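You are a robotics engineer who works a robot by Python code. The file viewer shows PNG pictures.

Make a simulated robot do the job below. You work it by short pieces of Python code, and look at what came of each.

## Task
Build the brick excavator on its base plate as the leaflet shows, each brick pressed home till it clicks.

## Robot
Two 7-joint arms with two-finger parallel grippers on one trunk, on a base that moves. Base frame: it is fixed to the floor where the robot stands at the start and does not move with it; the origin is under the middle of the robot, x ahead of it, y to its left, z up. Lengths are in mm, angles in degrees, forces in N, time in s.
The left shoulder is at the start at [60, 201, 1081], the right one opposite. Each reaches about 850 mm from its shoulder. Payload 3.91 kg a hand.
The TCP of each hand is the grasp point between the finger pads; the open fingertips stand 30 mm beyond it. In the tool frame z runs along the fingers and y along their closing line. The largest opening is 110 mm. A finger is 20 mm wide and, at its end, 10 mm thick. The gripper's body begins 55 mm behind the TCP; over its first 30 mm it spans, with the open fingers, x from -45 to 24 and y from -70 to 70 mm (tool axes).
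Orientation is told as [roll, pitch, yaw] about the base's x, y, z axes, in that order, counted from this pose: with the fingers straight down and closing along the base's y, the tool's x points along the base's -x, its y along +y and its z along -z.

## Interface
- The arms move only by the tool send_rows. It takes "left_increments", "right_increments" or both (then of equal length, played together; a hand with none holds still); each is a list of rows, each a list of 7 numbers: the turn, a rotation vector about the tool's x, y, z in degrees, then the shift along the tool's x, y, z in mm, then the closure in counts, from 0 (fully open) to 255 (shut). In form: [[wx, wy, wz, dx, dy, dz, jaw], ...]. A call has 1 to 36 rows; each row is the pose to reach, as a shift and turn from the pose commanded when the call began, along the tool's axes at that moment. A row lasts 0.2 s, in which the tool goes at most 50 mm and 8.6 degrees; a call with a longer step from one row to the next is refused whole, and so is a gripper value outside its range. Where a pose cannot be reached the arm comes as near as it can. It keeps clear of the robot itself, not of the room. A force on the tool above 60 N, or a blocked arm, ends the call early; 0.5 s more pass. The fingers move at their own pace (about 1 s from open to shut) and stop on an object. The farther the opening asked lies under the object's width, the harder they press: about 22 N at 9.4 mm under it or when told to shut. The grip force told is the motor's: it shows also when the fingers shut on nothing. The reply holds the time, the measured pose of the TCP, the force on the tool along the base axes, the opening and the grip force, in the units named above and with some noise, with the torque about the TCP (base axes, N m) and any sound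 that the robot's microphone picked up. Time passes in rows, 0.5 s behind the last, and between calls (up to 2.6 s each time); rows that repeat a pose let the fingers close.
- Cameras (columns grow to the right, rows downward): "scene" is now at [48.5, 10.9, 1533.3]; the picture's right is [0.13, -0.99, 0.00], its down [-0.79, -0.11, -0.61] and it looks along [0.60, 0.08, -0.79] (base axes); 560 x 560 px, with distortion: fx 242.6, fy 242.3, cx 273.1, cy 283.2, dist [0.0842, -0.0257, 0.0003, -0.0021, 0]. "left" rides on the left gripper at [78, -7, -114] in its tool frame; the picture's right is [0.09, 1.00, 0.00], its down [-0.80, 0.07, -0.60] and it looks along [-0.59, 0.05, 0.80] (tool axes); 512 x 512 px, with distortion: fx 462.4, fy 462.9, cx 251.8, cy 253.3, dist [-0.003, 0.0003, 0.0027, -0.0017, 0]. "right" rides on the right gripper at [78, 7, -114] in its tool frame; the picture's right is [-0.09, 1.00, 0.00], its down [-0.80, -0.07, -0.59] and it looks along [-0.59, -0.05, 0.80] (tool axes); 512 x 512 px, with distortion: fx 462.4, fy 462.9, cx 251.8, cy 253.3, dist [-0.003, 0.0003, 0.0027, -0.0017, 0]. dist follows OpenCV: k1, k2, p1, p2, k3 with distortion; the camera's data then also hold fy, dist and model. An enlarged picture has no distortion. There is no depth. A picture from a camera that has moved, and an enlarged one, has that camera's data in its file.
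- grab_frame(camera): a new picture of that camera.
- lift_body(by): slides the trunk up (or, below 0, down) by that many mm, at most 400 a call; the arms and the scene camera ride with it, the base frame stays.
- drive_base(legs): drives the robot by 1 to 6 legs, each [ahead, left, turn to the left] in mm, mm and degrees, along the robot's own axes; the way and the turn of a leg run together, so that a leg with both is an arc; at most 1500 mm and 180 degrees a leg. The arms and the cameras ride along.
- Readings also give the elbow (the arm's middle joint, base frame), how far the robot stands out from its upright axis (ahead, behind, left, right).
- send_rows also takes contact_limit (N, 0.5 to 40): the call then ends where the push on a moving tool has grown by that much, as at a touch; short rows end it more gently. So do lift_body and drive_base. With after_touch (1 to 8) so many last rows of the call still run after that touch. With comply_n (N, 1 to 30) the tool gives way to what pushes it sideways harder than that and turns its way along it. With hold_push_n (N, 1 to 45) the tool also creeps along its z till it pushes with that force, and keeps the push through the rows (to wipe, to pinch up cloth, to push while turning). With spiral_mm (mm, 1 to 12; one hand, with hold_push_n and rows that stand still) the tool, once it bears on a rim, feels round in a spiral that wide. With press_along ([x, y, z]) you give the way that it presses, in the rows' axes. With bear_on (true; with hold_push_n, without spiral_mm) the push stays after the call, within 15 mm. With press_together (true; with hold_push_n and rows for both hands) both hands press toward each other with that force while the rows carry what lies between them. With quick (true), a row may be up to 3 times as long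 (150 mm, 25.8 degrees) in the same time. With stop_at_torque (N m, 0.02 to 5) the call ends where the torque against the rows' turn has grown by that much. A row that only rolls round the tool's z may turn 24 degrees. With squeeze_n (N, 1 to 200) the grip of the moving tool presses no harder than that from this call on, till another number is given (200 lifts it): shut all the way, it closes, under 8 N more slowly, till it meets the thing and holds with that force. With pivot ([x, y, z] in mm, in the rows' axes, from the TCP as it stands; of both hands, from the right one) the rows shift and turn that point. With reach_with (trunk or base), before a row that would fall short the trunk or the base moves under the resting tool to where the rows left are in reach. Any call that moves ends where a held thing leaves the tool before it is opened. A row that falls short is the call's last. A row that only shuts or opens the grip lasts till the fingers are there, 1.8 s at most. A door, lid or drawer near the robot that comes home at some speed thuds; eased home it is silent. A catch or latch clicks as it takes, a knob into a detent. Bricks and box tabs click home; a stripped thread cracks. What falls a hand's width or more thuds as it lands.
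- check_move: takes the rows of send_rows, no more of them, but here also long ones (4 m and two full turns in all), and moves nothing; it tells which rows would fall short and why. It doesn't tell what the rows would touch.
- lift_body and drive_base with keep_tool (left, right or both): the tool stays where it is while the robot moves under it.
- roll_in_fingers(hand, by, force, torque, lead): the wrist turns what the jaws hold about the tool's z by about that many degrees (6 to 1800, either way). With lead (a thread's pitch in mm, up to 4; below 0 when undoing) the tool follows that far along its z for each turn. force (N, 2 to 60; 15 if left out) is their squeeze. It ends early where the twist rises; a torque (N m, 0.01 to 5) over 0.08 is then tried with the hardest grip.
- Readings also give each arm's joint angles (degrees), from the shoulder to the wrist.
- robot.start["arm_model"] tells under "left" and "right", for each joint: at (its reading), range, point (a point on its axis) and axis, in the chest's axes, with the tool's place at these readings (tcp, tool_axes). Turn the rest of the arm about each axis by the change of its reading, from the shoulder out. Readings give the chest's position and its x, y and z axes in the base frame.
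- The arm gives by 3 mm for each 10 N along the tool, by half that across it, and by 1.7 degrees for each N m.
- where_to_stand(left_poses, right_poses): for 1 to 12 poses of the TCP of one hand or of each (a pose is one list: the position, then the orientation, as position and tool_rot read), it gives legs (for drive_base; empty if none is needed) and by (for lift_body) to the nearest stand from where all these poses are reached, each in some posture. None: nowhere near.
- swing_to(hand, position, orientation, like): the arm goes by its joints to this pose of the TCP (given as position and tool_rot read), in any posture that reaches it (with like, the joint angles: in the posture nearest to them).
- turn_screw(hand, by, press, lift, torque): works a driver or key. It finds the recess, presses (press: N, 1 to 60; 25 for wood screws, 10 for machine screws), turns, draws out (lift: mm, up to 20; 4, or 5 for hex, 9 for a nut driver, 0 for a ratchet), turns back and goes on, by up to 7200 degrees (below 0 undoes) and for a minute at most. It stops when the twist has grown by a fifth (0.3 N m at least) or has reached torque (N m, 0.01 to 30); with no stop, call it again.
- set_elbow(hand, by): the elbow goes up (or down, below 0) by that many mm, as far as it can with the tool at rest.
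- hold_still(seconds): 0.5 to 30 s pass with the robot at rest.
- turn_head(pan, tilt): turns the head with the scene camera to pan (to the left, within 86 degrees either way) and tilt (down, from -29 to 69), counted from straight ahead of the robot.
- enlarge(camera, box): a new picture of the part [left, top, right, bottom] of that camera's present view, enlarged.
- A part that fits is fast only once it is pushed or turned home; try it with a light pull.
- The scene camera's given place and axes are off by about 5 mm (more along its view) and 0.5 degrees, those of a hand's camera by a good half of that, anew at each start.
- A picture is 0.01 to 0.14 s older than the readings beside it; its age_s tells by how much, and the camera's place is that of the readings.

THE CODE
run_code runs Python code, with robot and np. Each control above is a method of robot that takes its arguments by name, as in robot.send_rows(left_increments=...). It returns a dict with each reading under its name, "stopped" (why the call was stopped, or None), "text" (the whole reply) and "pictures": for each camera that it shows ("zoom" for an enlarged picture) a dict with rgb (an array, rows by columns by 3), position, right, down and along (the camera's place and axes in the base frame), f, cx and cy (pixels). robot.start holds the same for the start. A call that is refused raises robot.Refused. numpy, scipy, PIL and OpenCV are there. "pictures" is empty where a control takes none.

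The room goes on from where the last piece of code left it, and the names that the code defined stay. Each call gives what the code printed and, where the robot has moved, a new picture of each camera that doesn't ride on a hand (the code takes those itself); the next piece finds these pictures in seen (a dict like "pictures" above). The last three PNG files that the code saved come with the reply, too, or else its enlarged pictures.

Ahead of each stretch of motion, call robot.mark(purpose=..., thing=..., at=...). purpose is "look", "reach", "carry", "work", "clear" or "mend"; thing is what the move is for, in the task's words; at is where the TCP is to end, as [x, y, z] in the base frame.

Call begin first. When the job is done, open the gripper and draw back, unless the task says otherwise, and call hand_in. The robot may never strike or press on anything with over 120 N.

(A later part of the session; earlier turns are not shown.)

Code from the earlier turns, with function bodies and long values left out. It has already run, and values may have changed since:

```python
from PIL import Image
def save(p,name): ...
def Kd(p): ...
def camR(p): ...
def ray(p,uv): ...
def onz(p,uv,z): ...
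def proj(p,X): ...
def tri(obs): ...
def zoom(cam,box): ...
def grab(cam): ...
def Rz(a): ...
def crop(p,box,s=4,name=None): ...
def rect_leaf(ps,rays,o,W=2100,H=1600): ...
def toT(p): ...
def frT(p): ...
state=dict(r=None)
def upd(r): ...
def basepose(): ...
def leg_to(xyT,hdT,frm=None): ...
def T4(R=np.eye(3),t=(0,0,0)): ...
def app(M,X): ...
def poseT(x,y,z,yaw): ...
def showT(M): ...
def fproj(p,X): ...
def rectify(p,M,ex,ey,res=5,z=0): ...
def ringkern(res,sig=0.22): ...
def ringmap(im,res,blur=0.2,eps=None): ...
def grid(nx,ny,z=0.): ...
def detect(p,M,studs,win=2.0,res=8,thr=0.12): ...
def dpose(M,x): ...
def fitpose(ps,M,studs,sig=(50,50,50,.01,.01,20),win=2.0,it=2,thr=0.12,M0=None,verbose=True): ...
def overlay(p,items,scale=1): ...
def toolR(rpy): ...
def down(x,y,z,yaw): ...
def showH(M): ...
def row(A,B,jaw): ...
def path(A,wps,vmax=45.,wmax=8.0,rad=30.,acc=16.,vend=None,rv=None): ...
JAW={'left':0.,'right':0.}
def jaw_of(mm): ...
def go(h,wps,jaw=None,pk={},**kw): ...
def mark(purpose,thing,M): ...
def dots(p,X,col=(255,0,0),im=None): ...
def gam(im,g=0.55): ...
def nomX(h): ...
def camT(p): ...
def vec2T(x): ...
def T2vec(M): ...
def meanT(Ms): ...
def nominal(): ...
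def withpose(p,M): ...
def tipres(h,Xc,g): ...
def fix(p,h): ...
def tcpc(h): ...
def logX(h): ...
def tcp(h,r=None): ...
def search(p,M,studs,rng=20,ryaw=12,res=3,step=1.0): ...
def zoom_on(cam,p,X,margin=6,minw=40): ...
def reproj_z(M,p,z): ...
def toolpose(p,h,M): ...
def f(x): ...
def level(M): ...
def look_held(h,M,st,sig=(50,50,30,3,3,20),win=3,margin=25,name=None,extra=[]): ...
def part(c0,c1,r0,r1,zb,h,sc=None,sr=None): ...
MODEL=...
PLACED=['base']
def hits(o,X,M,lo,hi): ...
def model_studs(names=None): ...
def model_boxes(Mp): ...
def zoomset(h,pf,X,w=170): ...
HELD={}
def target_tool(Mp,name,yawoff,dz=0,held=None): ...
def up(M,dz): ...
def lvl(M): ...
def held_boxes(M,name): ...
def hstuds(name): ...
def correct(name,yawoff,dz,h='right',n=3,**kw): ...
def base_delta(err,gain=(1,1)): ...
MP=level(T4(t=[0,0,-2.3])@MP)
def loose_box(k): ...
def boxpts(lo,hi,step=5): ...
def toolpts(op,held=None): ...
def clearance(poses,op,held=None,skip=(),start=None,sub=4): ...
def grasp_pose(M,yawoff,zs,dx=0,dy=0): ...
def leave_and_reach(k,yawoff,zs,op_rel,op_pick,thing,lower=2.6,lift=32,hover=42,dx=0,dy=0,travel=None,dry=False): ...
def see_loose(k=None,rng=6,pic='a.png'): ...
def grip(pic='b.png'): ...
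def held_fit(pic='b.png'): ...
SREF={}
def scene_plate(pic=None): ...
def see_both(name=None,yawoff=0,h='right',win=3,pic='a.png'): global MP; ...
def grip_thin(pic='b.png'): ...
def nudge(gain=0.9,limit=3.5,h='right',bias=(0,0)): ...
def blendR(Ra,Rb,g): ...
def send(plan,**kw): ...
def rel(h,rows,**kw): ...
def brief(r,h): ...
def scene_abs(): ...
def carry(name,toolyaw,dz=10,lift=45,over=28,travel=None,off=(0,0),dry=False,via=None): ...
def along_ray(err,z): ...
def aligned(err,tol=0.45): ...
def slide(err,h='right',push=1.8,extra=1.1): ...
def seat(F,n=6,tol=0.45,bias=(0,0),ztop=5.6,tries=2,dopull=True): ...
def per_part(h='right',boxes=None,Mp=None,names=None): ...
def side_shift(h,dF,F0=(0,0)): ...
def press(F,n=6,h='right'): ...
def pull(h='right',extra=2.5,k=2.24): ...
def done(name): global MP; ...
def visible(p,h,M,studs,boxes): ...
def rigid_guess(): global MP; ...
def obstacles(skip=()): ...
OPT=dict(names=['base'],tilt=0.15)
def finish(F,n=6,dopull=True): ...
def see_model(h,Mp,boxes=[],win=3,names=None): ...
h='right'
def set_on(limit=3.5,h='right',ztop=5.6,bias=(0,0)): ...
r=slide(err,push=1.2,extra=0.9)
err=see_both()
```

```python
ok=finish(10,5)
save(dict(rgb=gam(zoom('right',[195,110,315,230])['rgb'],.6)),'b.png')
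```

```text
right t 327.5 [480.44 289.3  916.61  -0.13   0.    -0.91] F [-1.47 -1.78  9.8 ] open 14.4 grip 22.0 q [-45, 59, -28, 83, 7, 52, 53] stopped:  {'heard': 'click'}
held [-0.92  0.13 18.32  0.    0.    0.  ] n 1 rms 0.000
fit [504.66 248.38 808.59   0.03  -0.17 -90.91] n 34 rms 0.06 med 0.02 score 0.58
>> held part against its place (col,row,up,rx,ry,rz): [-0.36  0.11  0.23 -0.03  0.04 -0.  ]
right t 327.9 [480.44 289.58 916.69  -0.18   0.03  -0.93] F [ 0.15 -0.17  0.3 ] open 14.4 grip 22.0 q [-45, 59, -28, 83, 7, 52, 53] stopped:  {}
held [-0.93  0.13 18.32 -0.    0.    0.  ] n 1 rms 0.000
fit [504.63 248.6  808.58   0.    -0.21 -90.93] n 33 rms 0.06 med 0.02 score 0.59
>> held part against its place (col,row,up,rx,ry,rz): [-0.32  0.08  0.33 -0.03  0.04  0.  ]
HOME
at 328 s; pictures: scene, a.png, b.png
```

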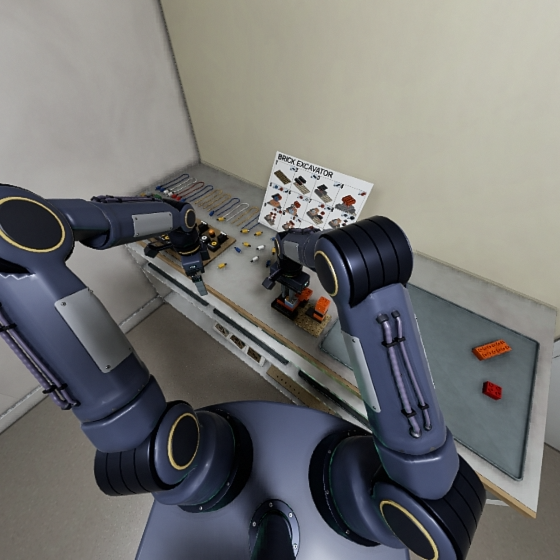

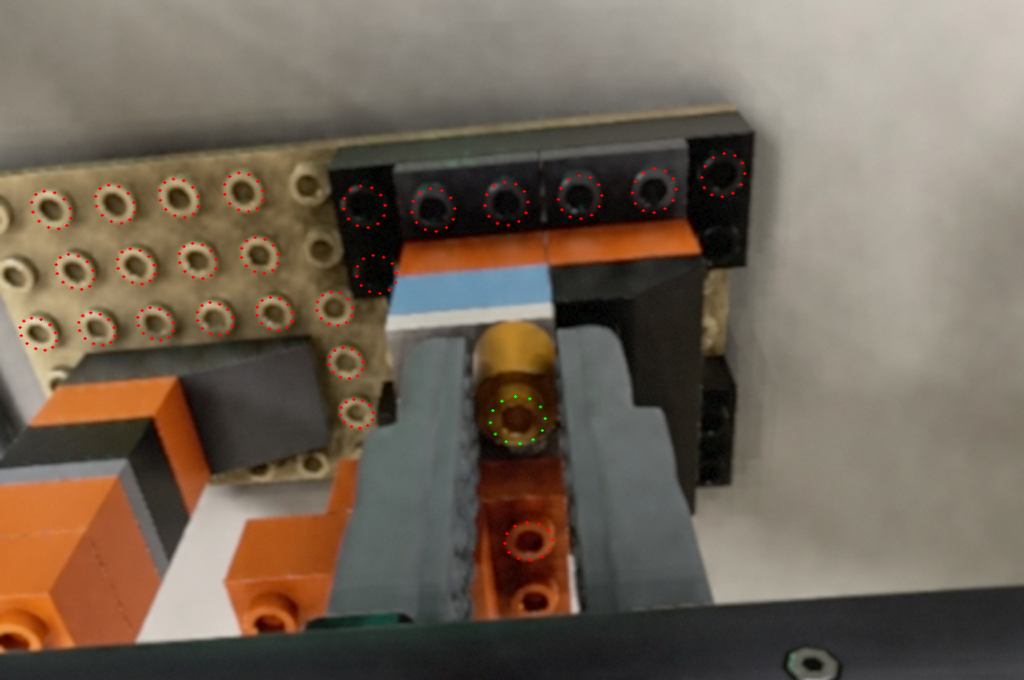

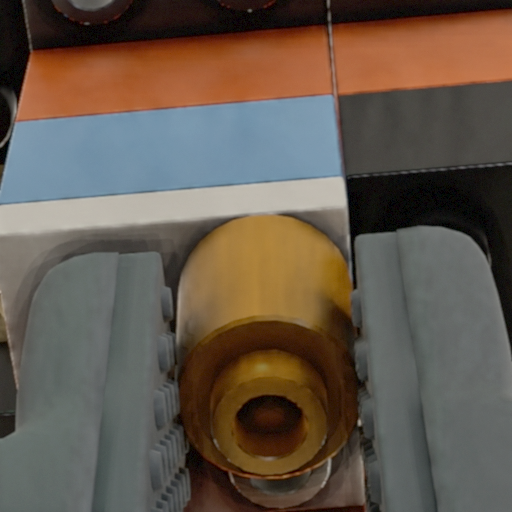

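```python
r=rel(h,[[0,0,0,0,0,-0.8,JAW[h]]]*3); print(r.get('right_mean force'))
rigid_guess(); OPT['tilt']=2; err=see_both(); OPT['tilt']=0.4
```

```text
right t 328.6 [480.13 289.87 918.81  -0.08   0.08  -0.84] F [-0.29  0.87 -3.  ] open 14.4 grip 21.8 q [-45, 58, -28, 83, 7, 52, 53] stopped:  {}
[0.07, 0.23, -1.68]
held [-0.93  0.15 18.32  0.   -0.   -0.  ] n 1 rms 0.000
fit [503.77 249.22 810.43  -0.54  -0.07 -90.7 ] n 35 rms 0.07 med 0.03 score 0.57
>> held part against its place (col,row,up,rx,ry,rz): [-0.38 -0.07  0.27  0.47 -0.01 -0.14]
at 329 s; pictures: scene, a.png
```

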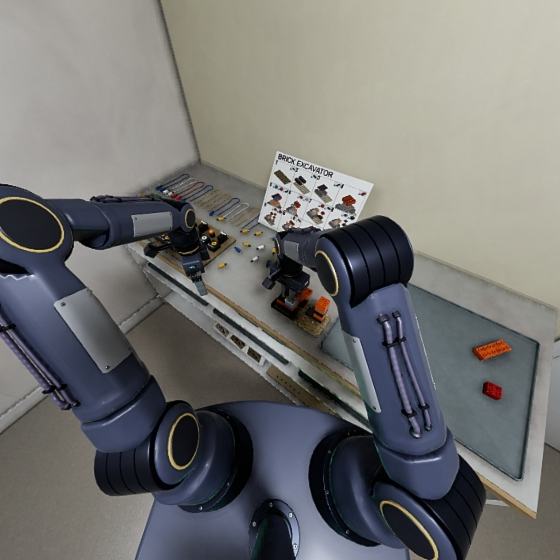

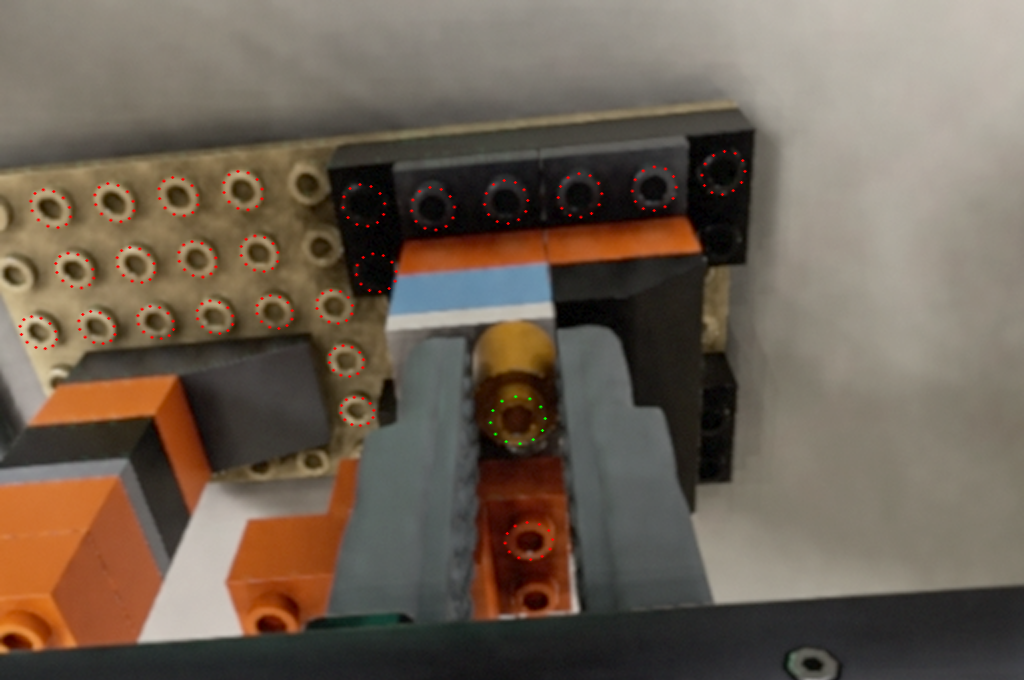

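```python
low=done('round')
r=leave_and_reach('o26',90,15.0,28,110,'orange 2x6 brick',lower=1.0,hover=36,lift=62)
see_loose()
```

```text
lifted 0.9
rows 20 clear [('round', (5.7, 0)), ('white', (10.2, 0)), ('boom2', (13.4, 0))] [('o26', (22.1, 16)), ('t5', (37.2, 0)), ('boom2', (37.8, 2))]
right t 329.5 [480.42 289.7  919.3   -0.15   0.09  -0.85] F [ 0.6   0.41 -0.5 ] open 28.3 grip 0.0 q [-45, 58, -28, 82, 7, 52, 53] stopped:  {}
right t 334.5 [ 730.24 -277.57  874.32   -0.06   -0.23   54.42] F [-0.72  0.08 -0.1 ] open 110.1 grip 0.1 q [33, 44, -21, 69, 1, 54, -72] stopped:  {}
fit [ 729.68 -276.62  825.44    0.     -0.    -35.41] n 12 rms 0.02 med 0.01 score 0.59
moved by [-0.93  0.61 -0.86  0.   -0.    0.09] score 0.49
grasp clearance [('rimF', (51.6, 0)), ('red', (59.5, 0)), ('rimR', (63.6, 0))]
at 335 s; pictures: scene, a.png
```

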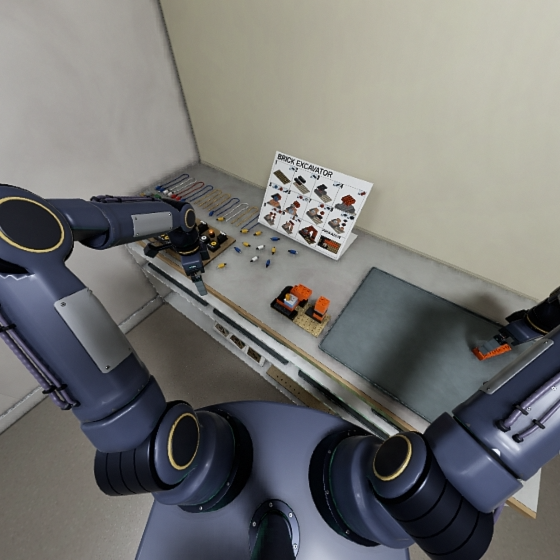

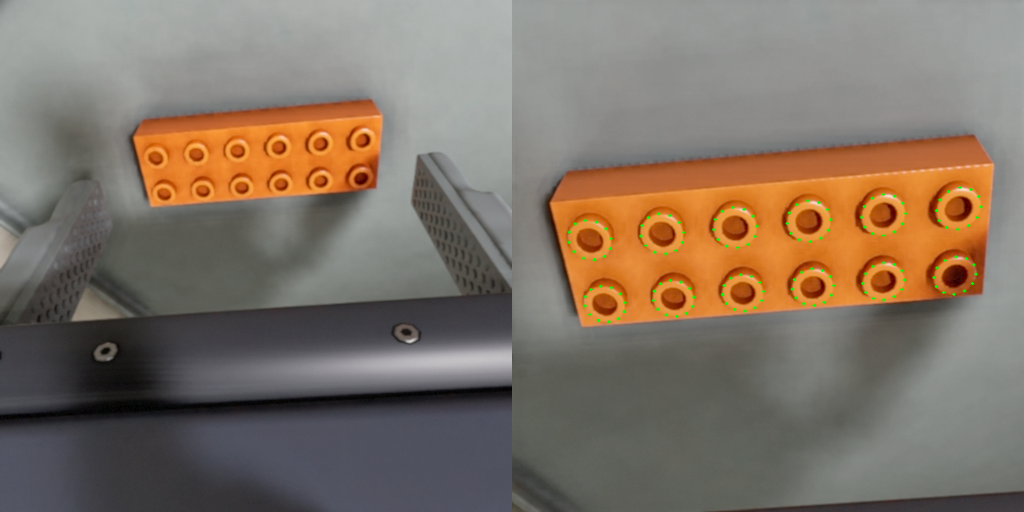

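```python
def scene_parts(names,pic='a.png'):
    s=grab('scene'); M=SREF['off']@MP; bx=model_boxes(M); S=model_studs(); S=S[visible(s,None,M,S,bx)]
    zz=zoom_on('scene',s,app(M,S),margin=8,minw=80)
    M,inf=fitpose([zz],M,S,sig=(30,30,30,1,1,5),win=6,it=3,thr=0.33); bx=model_boxes(M)
    for k in names:
        S=MODEL[k]['studs']; S=S[visible(s,None,M,S,bx)]
        if len(S)==0: print(k,'hidden'); continue
        c=S.mean(0); M0=M@T4(t=c)
        Mk,i=fitpose([zz],M0,S-c,sig=(5,5,.01,.01,.01,.01),win=3,verbose=False,thr=.25)
        print(k,'off (col,row)',T2vec(np.linalg.inv(M0)@Mk)[:2],'n',i['n'],'of',len(S),'rms %.2f'%i['rms'])
    S=model_studs(); S=S[visible(s,None,M,S,bx)]
    Image.fromarray(overlay(dict(zz,rgb=gam(zz['rgb'],.75)),[(M,S,(0,255,0))],2)).save(pic)
scene_parts(['base','boom2','t5','white','round','boom1'])
```

```text
fit [508.85 245.7  803.08   0.45  -0.71 -90.64] n 41 rms 0.07 med 0.04 score 0.54
base off (col,row) [-0.01 -0.01] n 22 of 22 rms 0.04
boom2 off (col,row) [-0.12  0.02] n 6 of 6 rms 0.03
t5 off (col,row) [ 0.12 -0.06] n 4 of 4 rms 0.04
white off (col,row) [-0.02  0.09] n 2 of 2 rms 0.03
round off (col,row) [-0.14 -0.03] n 1 of 1 rms 0.00
boom1 hidden
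at 335 s; pictures: a.png
```

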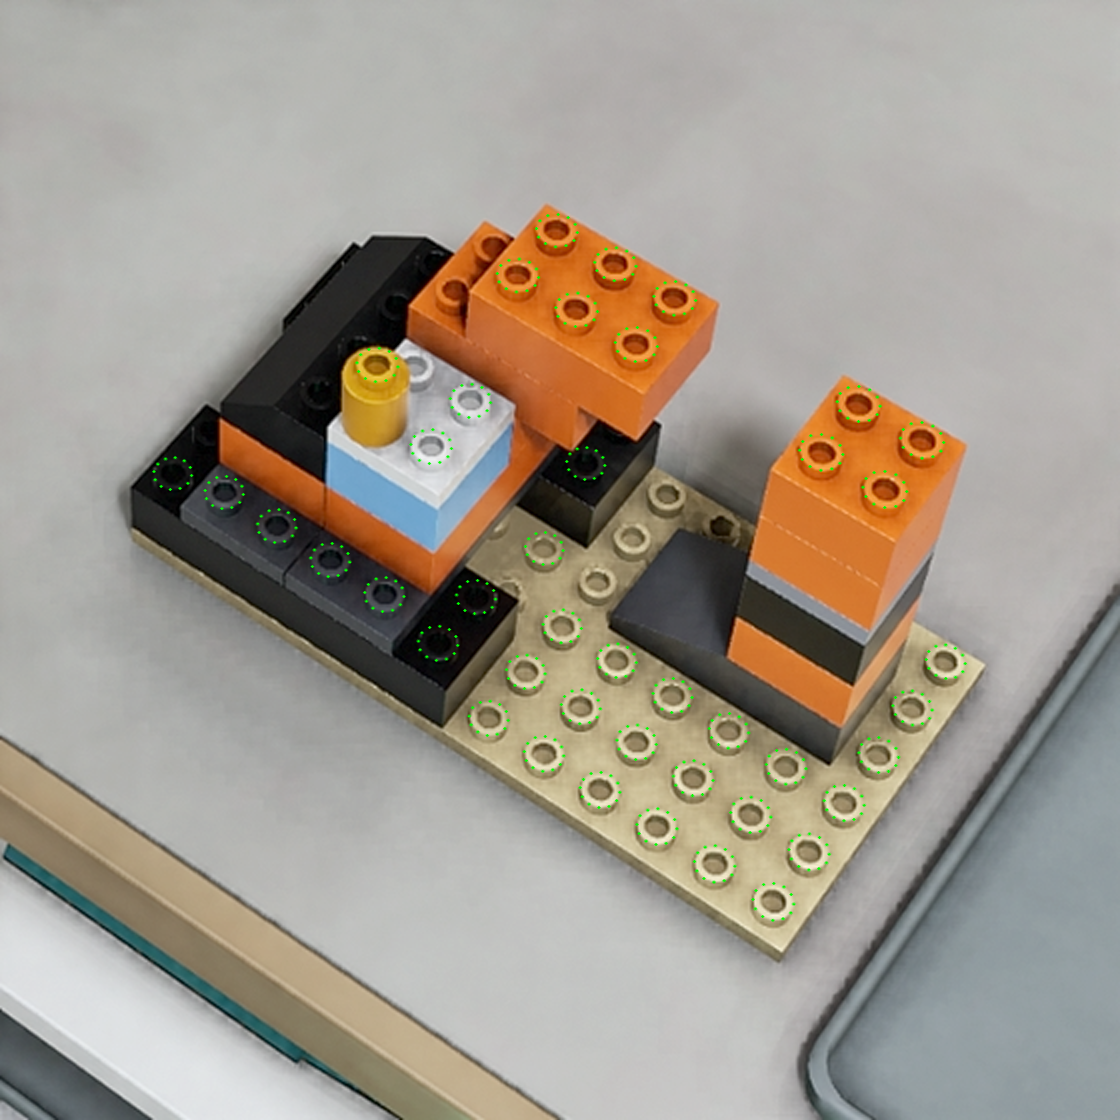

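```python
grip()
OPT.update(names=None,tilt=0.25,extra=2.2)
r=carry('boom3',90,over=28,dz=11,lift=60)
if r: err=see_both(win=5)
```

```text
right t 336.7 [ 729.81 -277.15  841.62    0.19   -0.18   54.45] F [-0.15  0.17  0.2 ] open 94.9 grip 22.0 q [35, 48, -20, 68, 2, 51, -72] stopped:  {}
in hand [ 0.69  0.05 15.69  0.06 -0.05 -0.14] n 12 rms 0.034
part turned 0 target [520.08 216.95 946.89   0.     0.    -0.84] rows 18 clear [('boom2', (7.2, 15)), ('t5', (7.3, 15)), ('boom1', (26.4, 15))] fingers at home [('boom2', (4.9, 0)), ('t5', (4.9, 0)), ('boom1', (24.1, 0))]
right t 341.2 [520.18 217.46 959.44   0.26  -0.05  -0.74] F [ 0.24  0.87 -0.4 ] open 94.9 grip 22.2 q [-44, 49, -35, 90, 9, 53, 42] stopped:  {}
held [ 0.67  0.04 15.71  0.07 -0.05 -0.11] n 12 rms 0.023
fit [505.8  247.8  809.58   0.1   -0.32 -90.79] n 19 rms 0.06 med 0.03 score 0.63
>> held part against its place (col,row,up,rx,ry,rz): [-1.22 -1.63 12.36  0.    0.52  0.15]
at 341 s; pictures: scene, b.png, a.png
```

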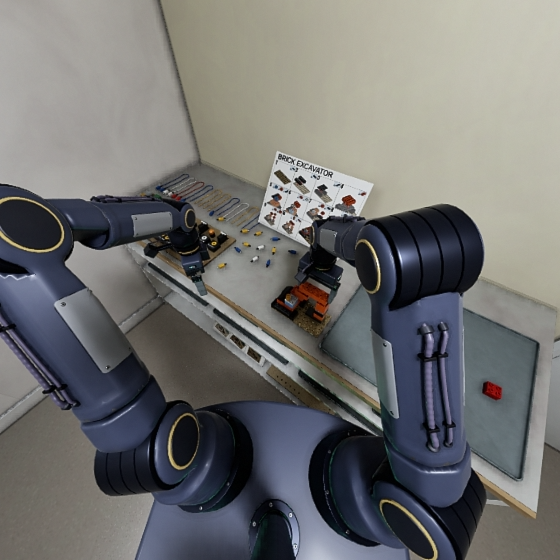

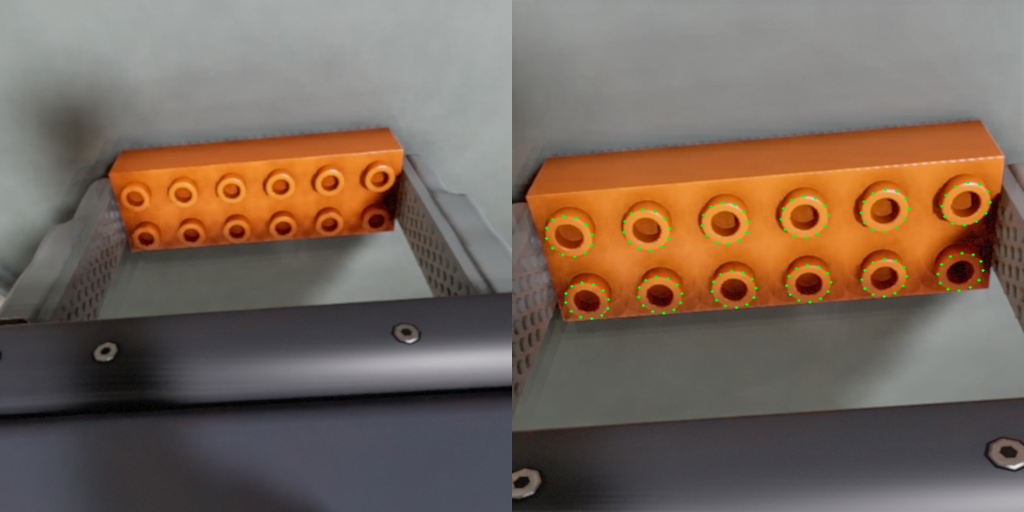

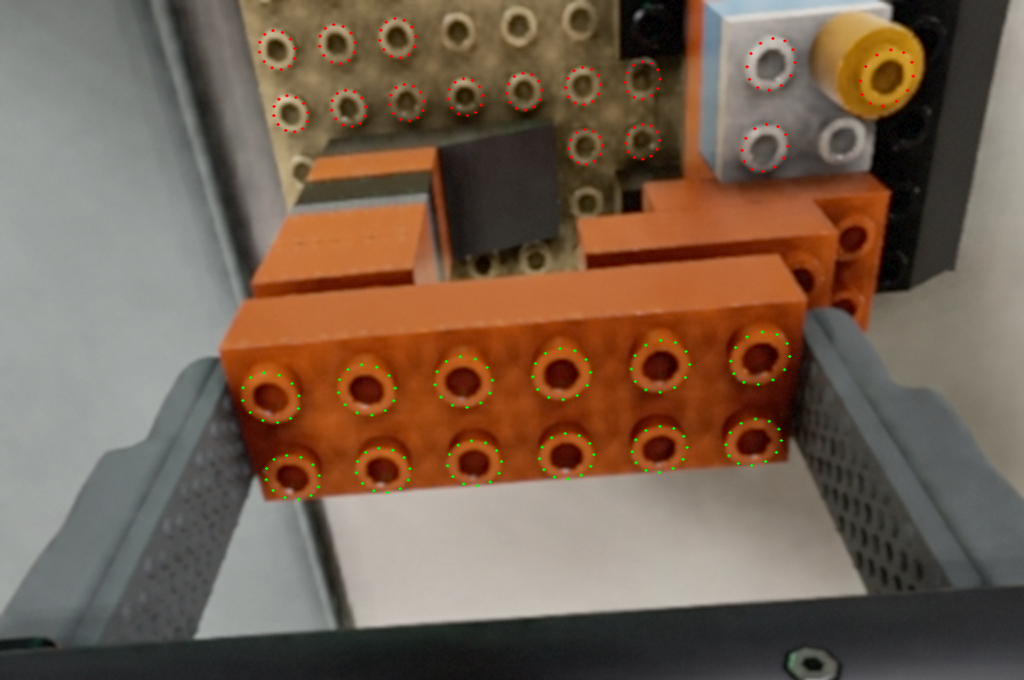

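```python
r=set_on(); err=see_both()
for i in range(2):
    if aligned(err) or err[2]<3.9 or err[2]>5.6: break
    r=slide(err); err=see_both()
def seams(name='b.png'):
    a=zoom('right',[105,80,245,220]); b=zoom('right',[275,55,445,225]); Image.fromarray(np.hstack([gam(a['rgb'],.7),gam(b['rgb'],.7)])).save(name)
seams()
```

```text
right t 343.0 [521.59 214.87 950.22  -0.08  -0.3   -0.67] F [-0.65  0.26 -0.1 ] open 94.9 grip 22.4 q [-44, 50, -35, 90, 9, 52, 42] stopped: stopped in row 6 (right hand): the force on the tool changed by as much as was asked; the  {}
held [ 0.67  0.04 15.71  0.06 -0.04 -0.11] n 12 rms 0.022
fit [505.54 246.79 809.33   0.1   -0.28 -90.76] n 22 rms 0.06 med 0.04 score 0.63
>> held part against its place (col,row,up,rx,ry,rz): [0.3  0.11 3.39 0.24 0.14 0.19]
at 343 s; pictures: scene, a.png, b.png
```

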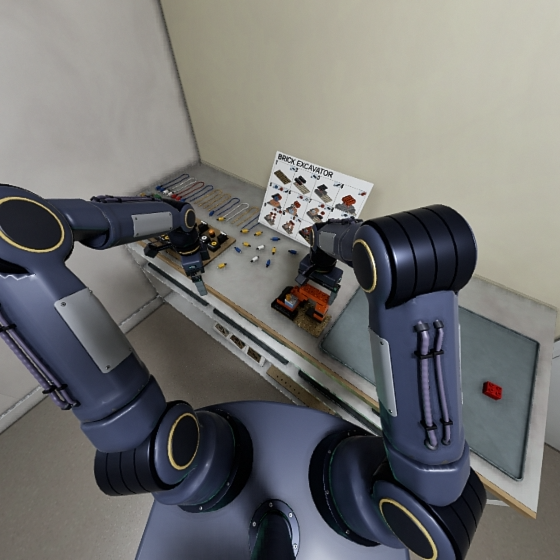

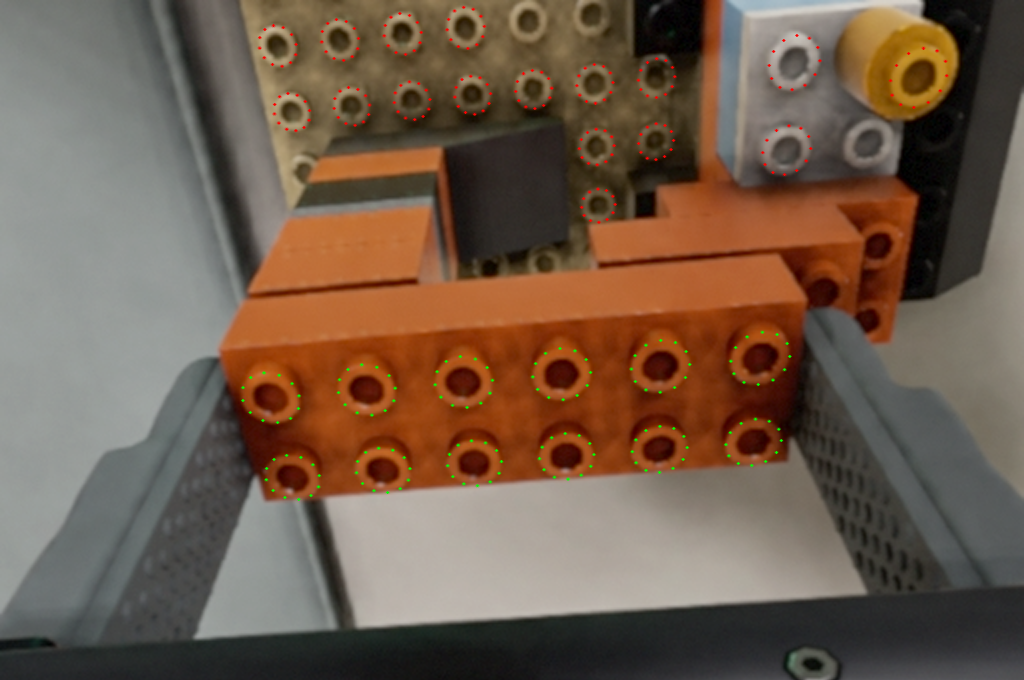

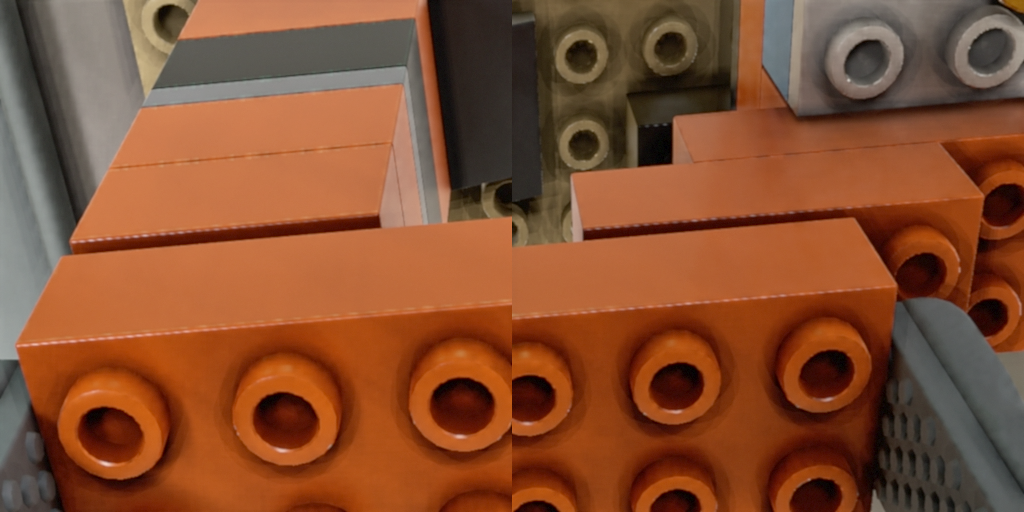

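```python
ok=finish(27,6,dopull=False); print(state['r'].get('heard'), state['r']['right_moment'])
seams()
```

```text
right t 344.4 [522.12 216.93 945.46  -0.01  -0.48  -0.78] F [-1.92 -2.89 24.6 ] open 94.8 grip 22.3 q [-43, 51, -35, 90, 9, 51, 42] stopped:  {'heard': 'click'}
held [ 0.67 -0.   14.92  0.01 -0.02 -0.02] n 12 rms 0.015
fit [506.09 248.98 808.78   0.05  -0.3  -90.87] n 24 rms 0.06 med 0.03 score 0.63
>> held part against its place (col,row,up,rx,ry,rz): [ 0.45  0.08 -0.03  0.44  0.28  0.12]
HOME, not pulled
click [-0.12, 0.0, 0.03]
at 344 s; pictures: scene, a.png, b.png
```

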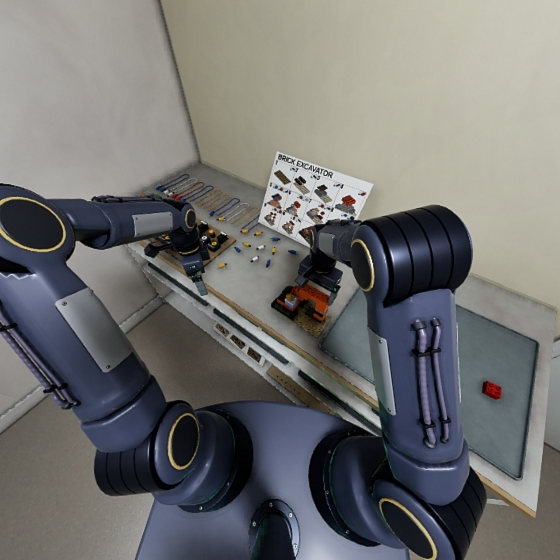

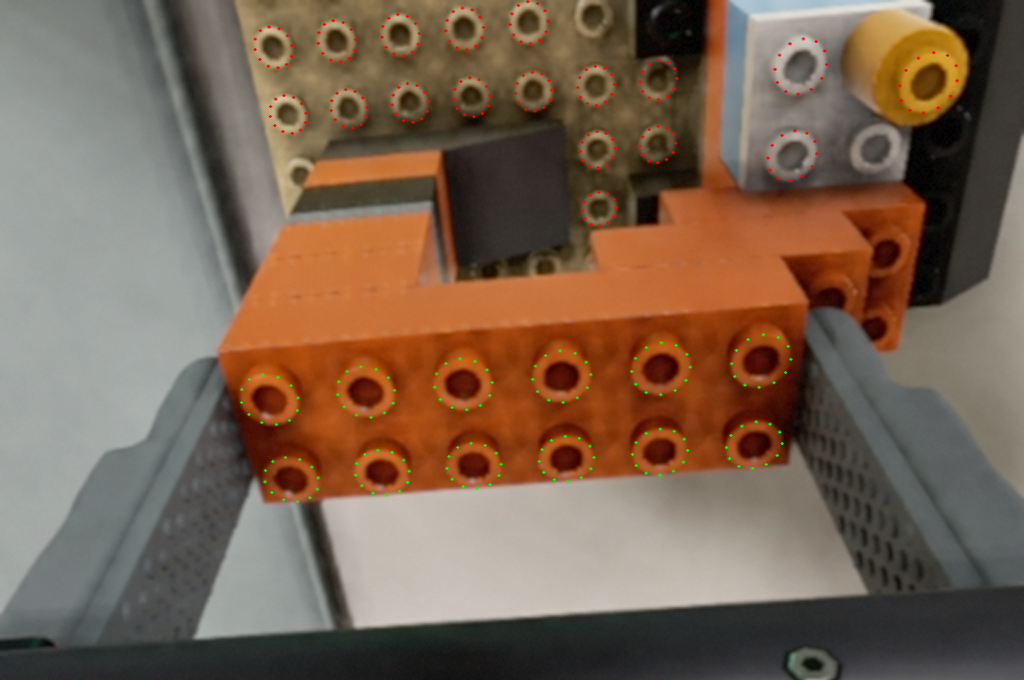

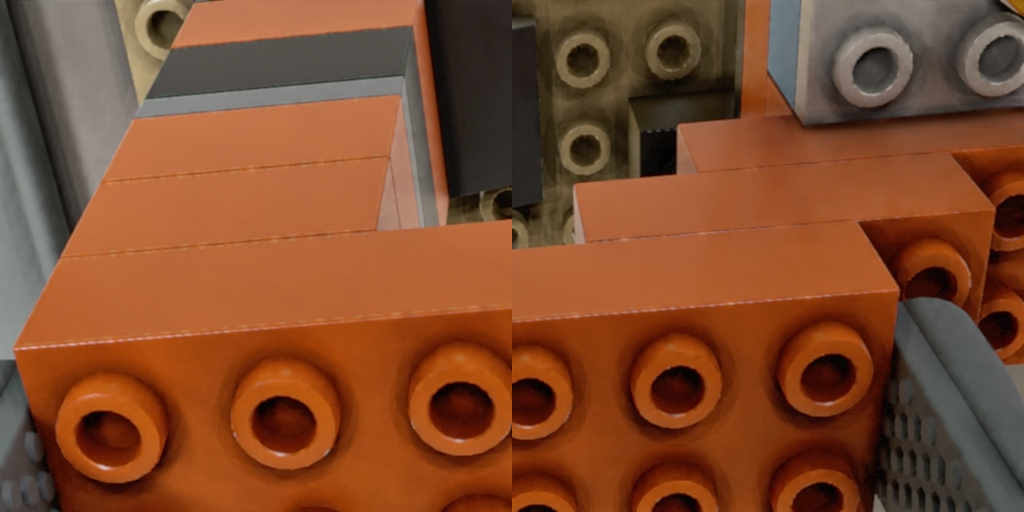

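```python
r=pull(extra=2.6); rigid_guess(); OPT['tilt']=2; err=see_both(); seams()
```

```text
right t 345.2 [520.99 214.61 947.92  -0.44  -0.49  -0.76] F [ 0.32  0.52 -2.7 ] open 94.6 grip 22.2 q [-44, 50, -35, 90, 8, 52, 42] stopped:  {}
held [ 0.72  0.02 14.45  0.   -0.   -0.04] n 12 rms 0.021
fit [504.97 245.64 811.42   0.1   -0.74 -90.87] n 22 rms 0.06 med 0.05 score 0.63
>> held part against its place (col,row,up,rx,ry,rz): [0.45 0.09 0.01 0.39 0.29 0.14]
at 345 s; pictures: scene, a.png, b.png
```

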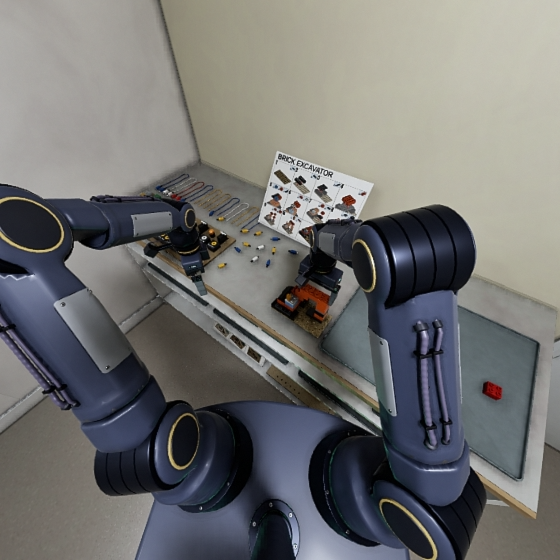

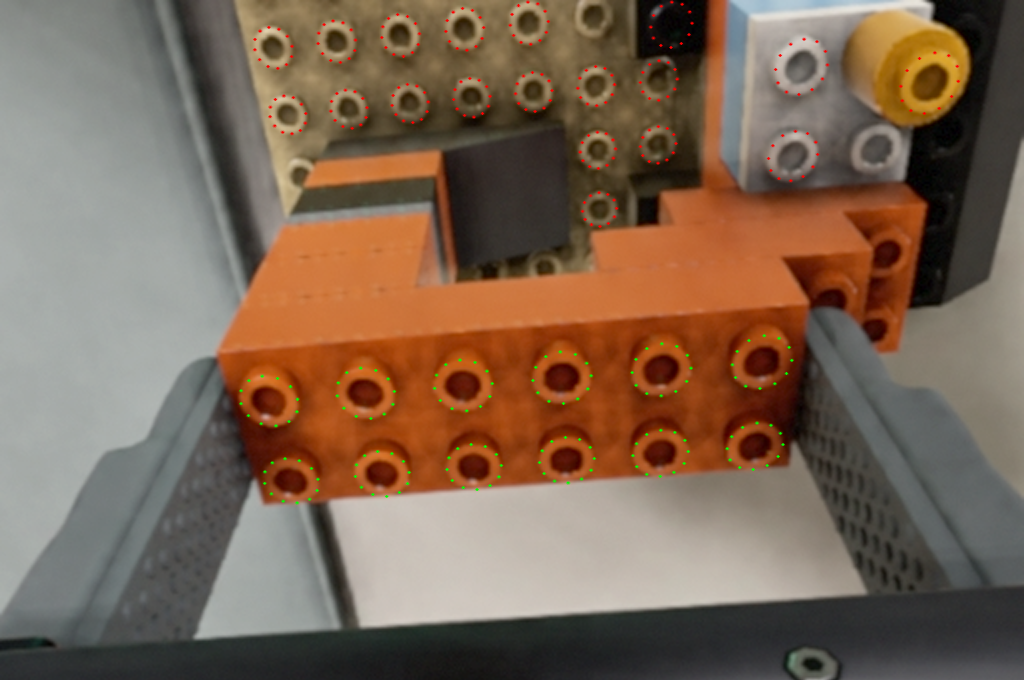

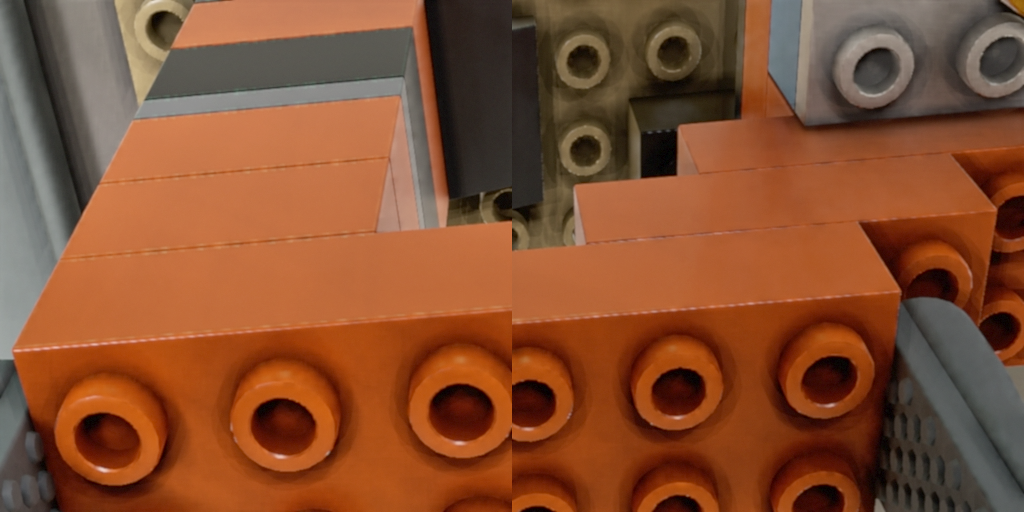

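```python
low=done('boom3')
A=tcp(h); A1=A@T4(t=[0,0,low]); End=down(480,-90,1020,10)
robot.mark(purpose='clear',thing='brick excavator',at=[float(round(v,1)) for v in End[:3,3]])
send({h:([A1,A1],[JAW[h],0])})
A1=tcp(h); ps=path(A1,[up(lvl(A1),55),End],vmax=45,acc=14,rad=25); print(clearance(ps,110,start=A1)[:3])
send({h:(ps,0)})
scene_parts([k for k in PLACED])
s=grab('scene'); zz=zoom('scene',[262,262,342,342]); zl=zoom('scene',[292,205,352,265])
Image.fromarray(np.hstack([gam(zz['rgb'],.8),zl['rgb']])).save('b.png')
save(zoom('scene',[90,140,290,340]),'c.png')
```

```text
lifted 2.1
right t 346.0 [519.96 214.68 947.82  -0.43  -0.41  -0.68] F [-0.02 -0.32  0.3 ] open 109.7 grip 0.1 q [-44, 50, -35, 90, 8, 52, 42] stopped:  {}
[('boom3', (5.9, 0)), ('boom2', (7.7, 0)), ('t5', (10.4, 0))]
right t 348.7 [ 480.12  -89.5  1019.98    0.04    0.01   10.02] F [ 0.24  0.33 -0.8 ] open 109.7 grip 0.1 q [-44, -4, -53, 125, -27, 57, 25] stopped:  {}
fit [508.47 244.56 802.7    0.44  -0.62 -90.5 ] n 43 rms 0.06 med 0.03 score 0.55
base off (col,row) [-0.  0.] n 22 of 22 rms 0.04
trackF off (col,row) [0.22 0.04] n 1 of 1 rms 0.00
trackN off (col,row) [ 0.15 -0.07] n 3 of 3 rms 0.11
deck1 off (col,row) [-0.03  0.02] n 2 of 2 rms 0.02
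deck2 off (col,row) [-0.02  0.  ] n 2 of 2 rms 0.02
body1 hidden
body2 hidden
blue hidden
ocab hidden
bslope hidden
white off (col,row) [-0.12  0.07] n 2 of 2 rms 0.01
boom1 hidden
gslope hidden
t1 hidden
t2 hidden
t3 hidden
boom2 hidden
t4 hidden
t5 hidden
round off (col,row) [-0.35 -0.01] n 1 of 1 rms 0.00
boom3 off (col,row) [ 0.02 -0.02] n 12 of 12 rms 0.03
at 349 s; pictures: scene, a.png, b.png, c.png
```

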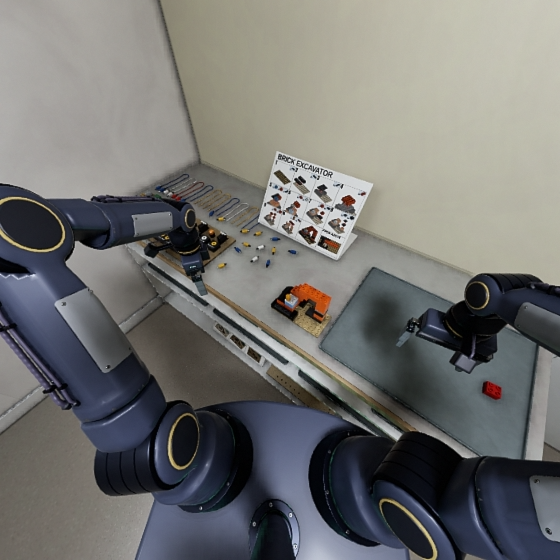

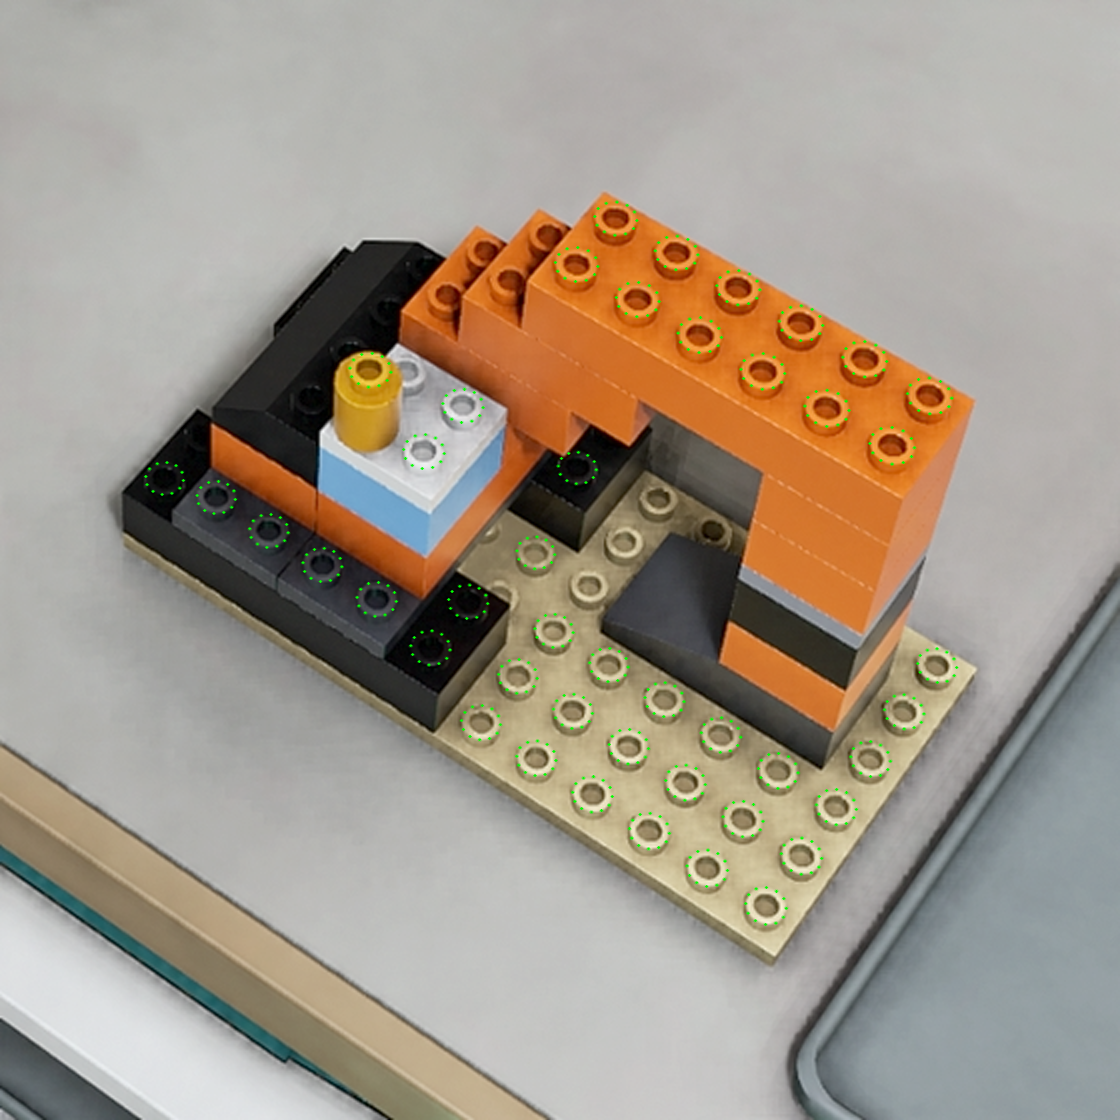

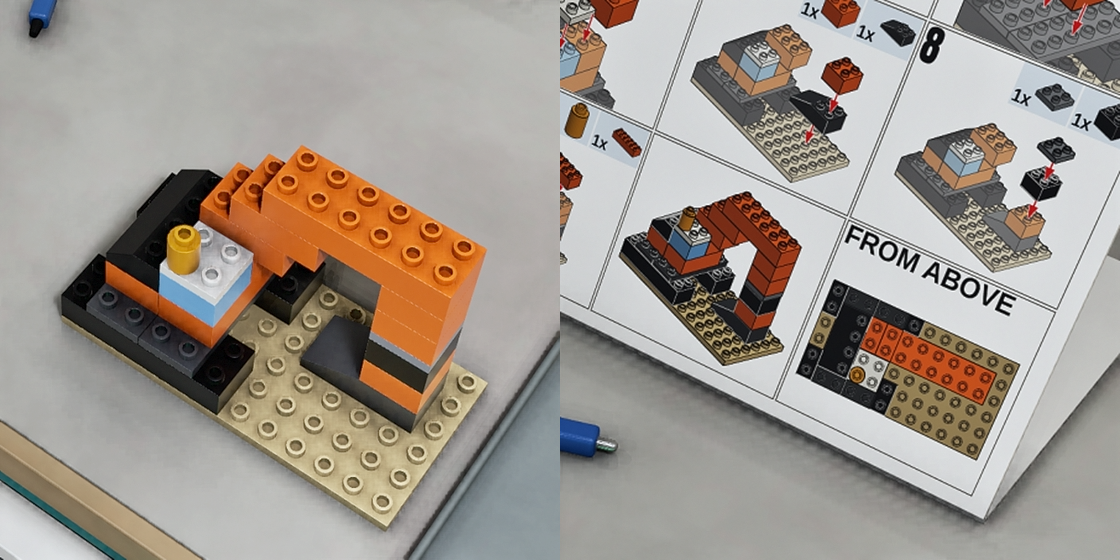

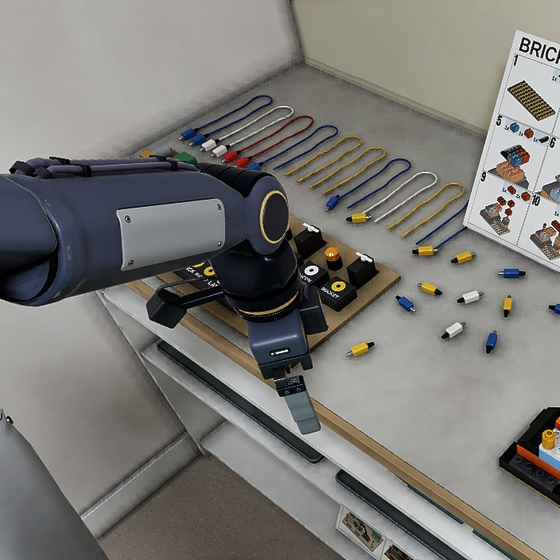

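Request:
hand_in()

```text
Handed in.
```

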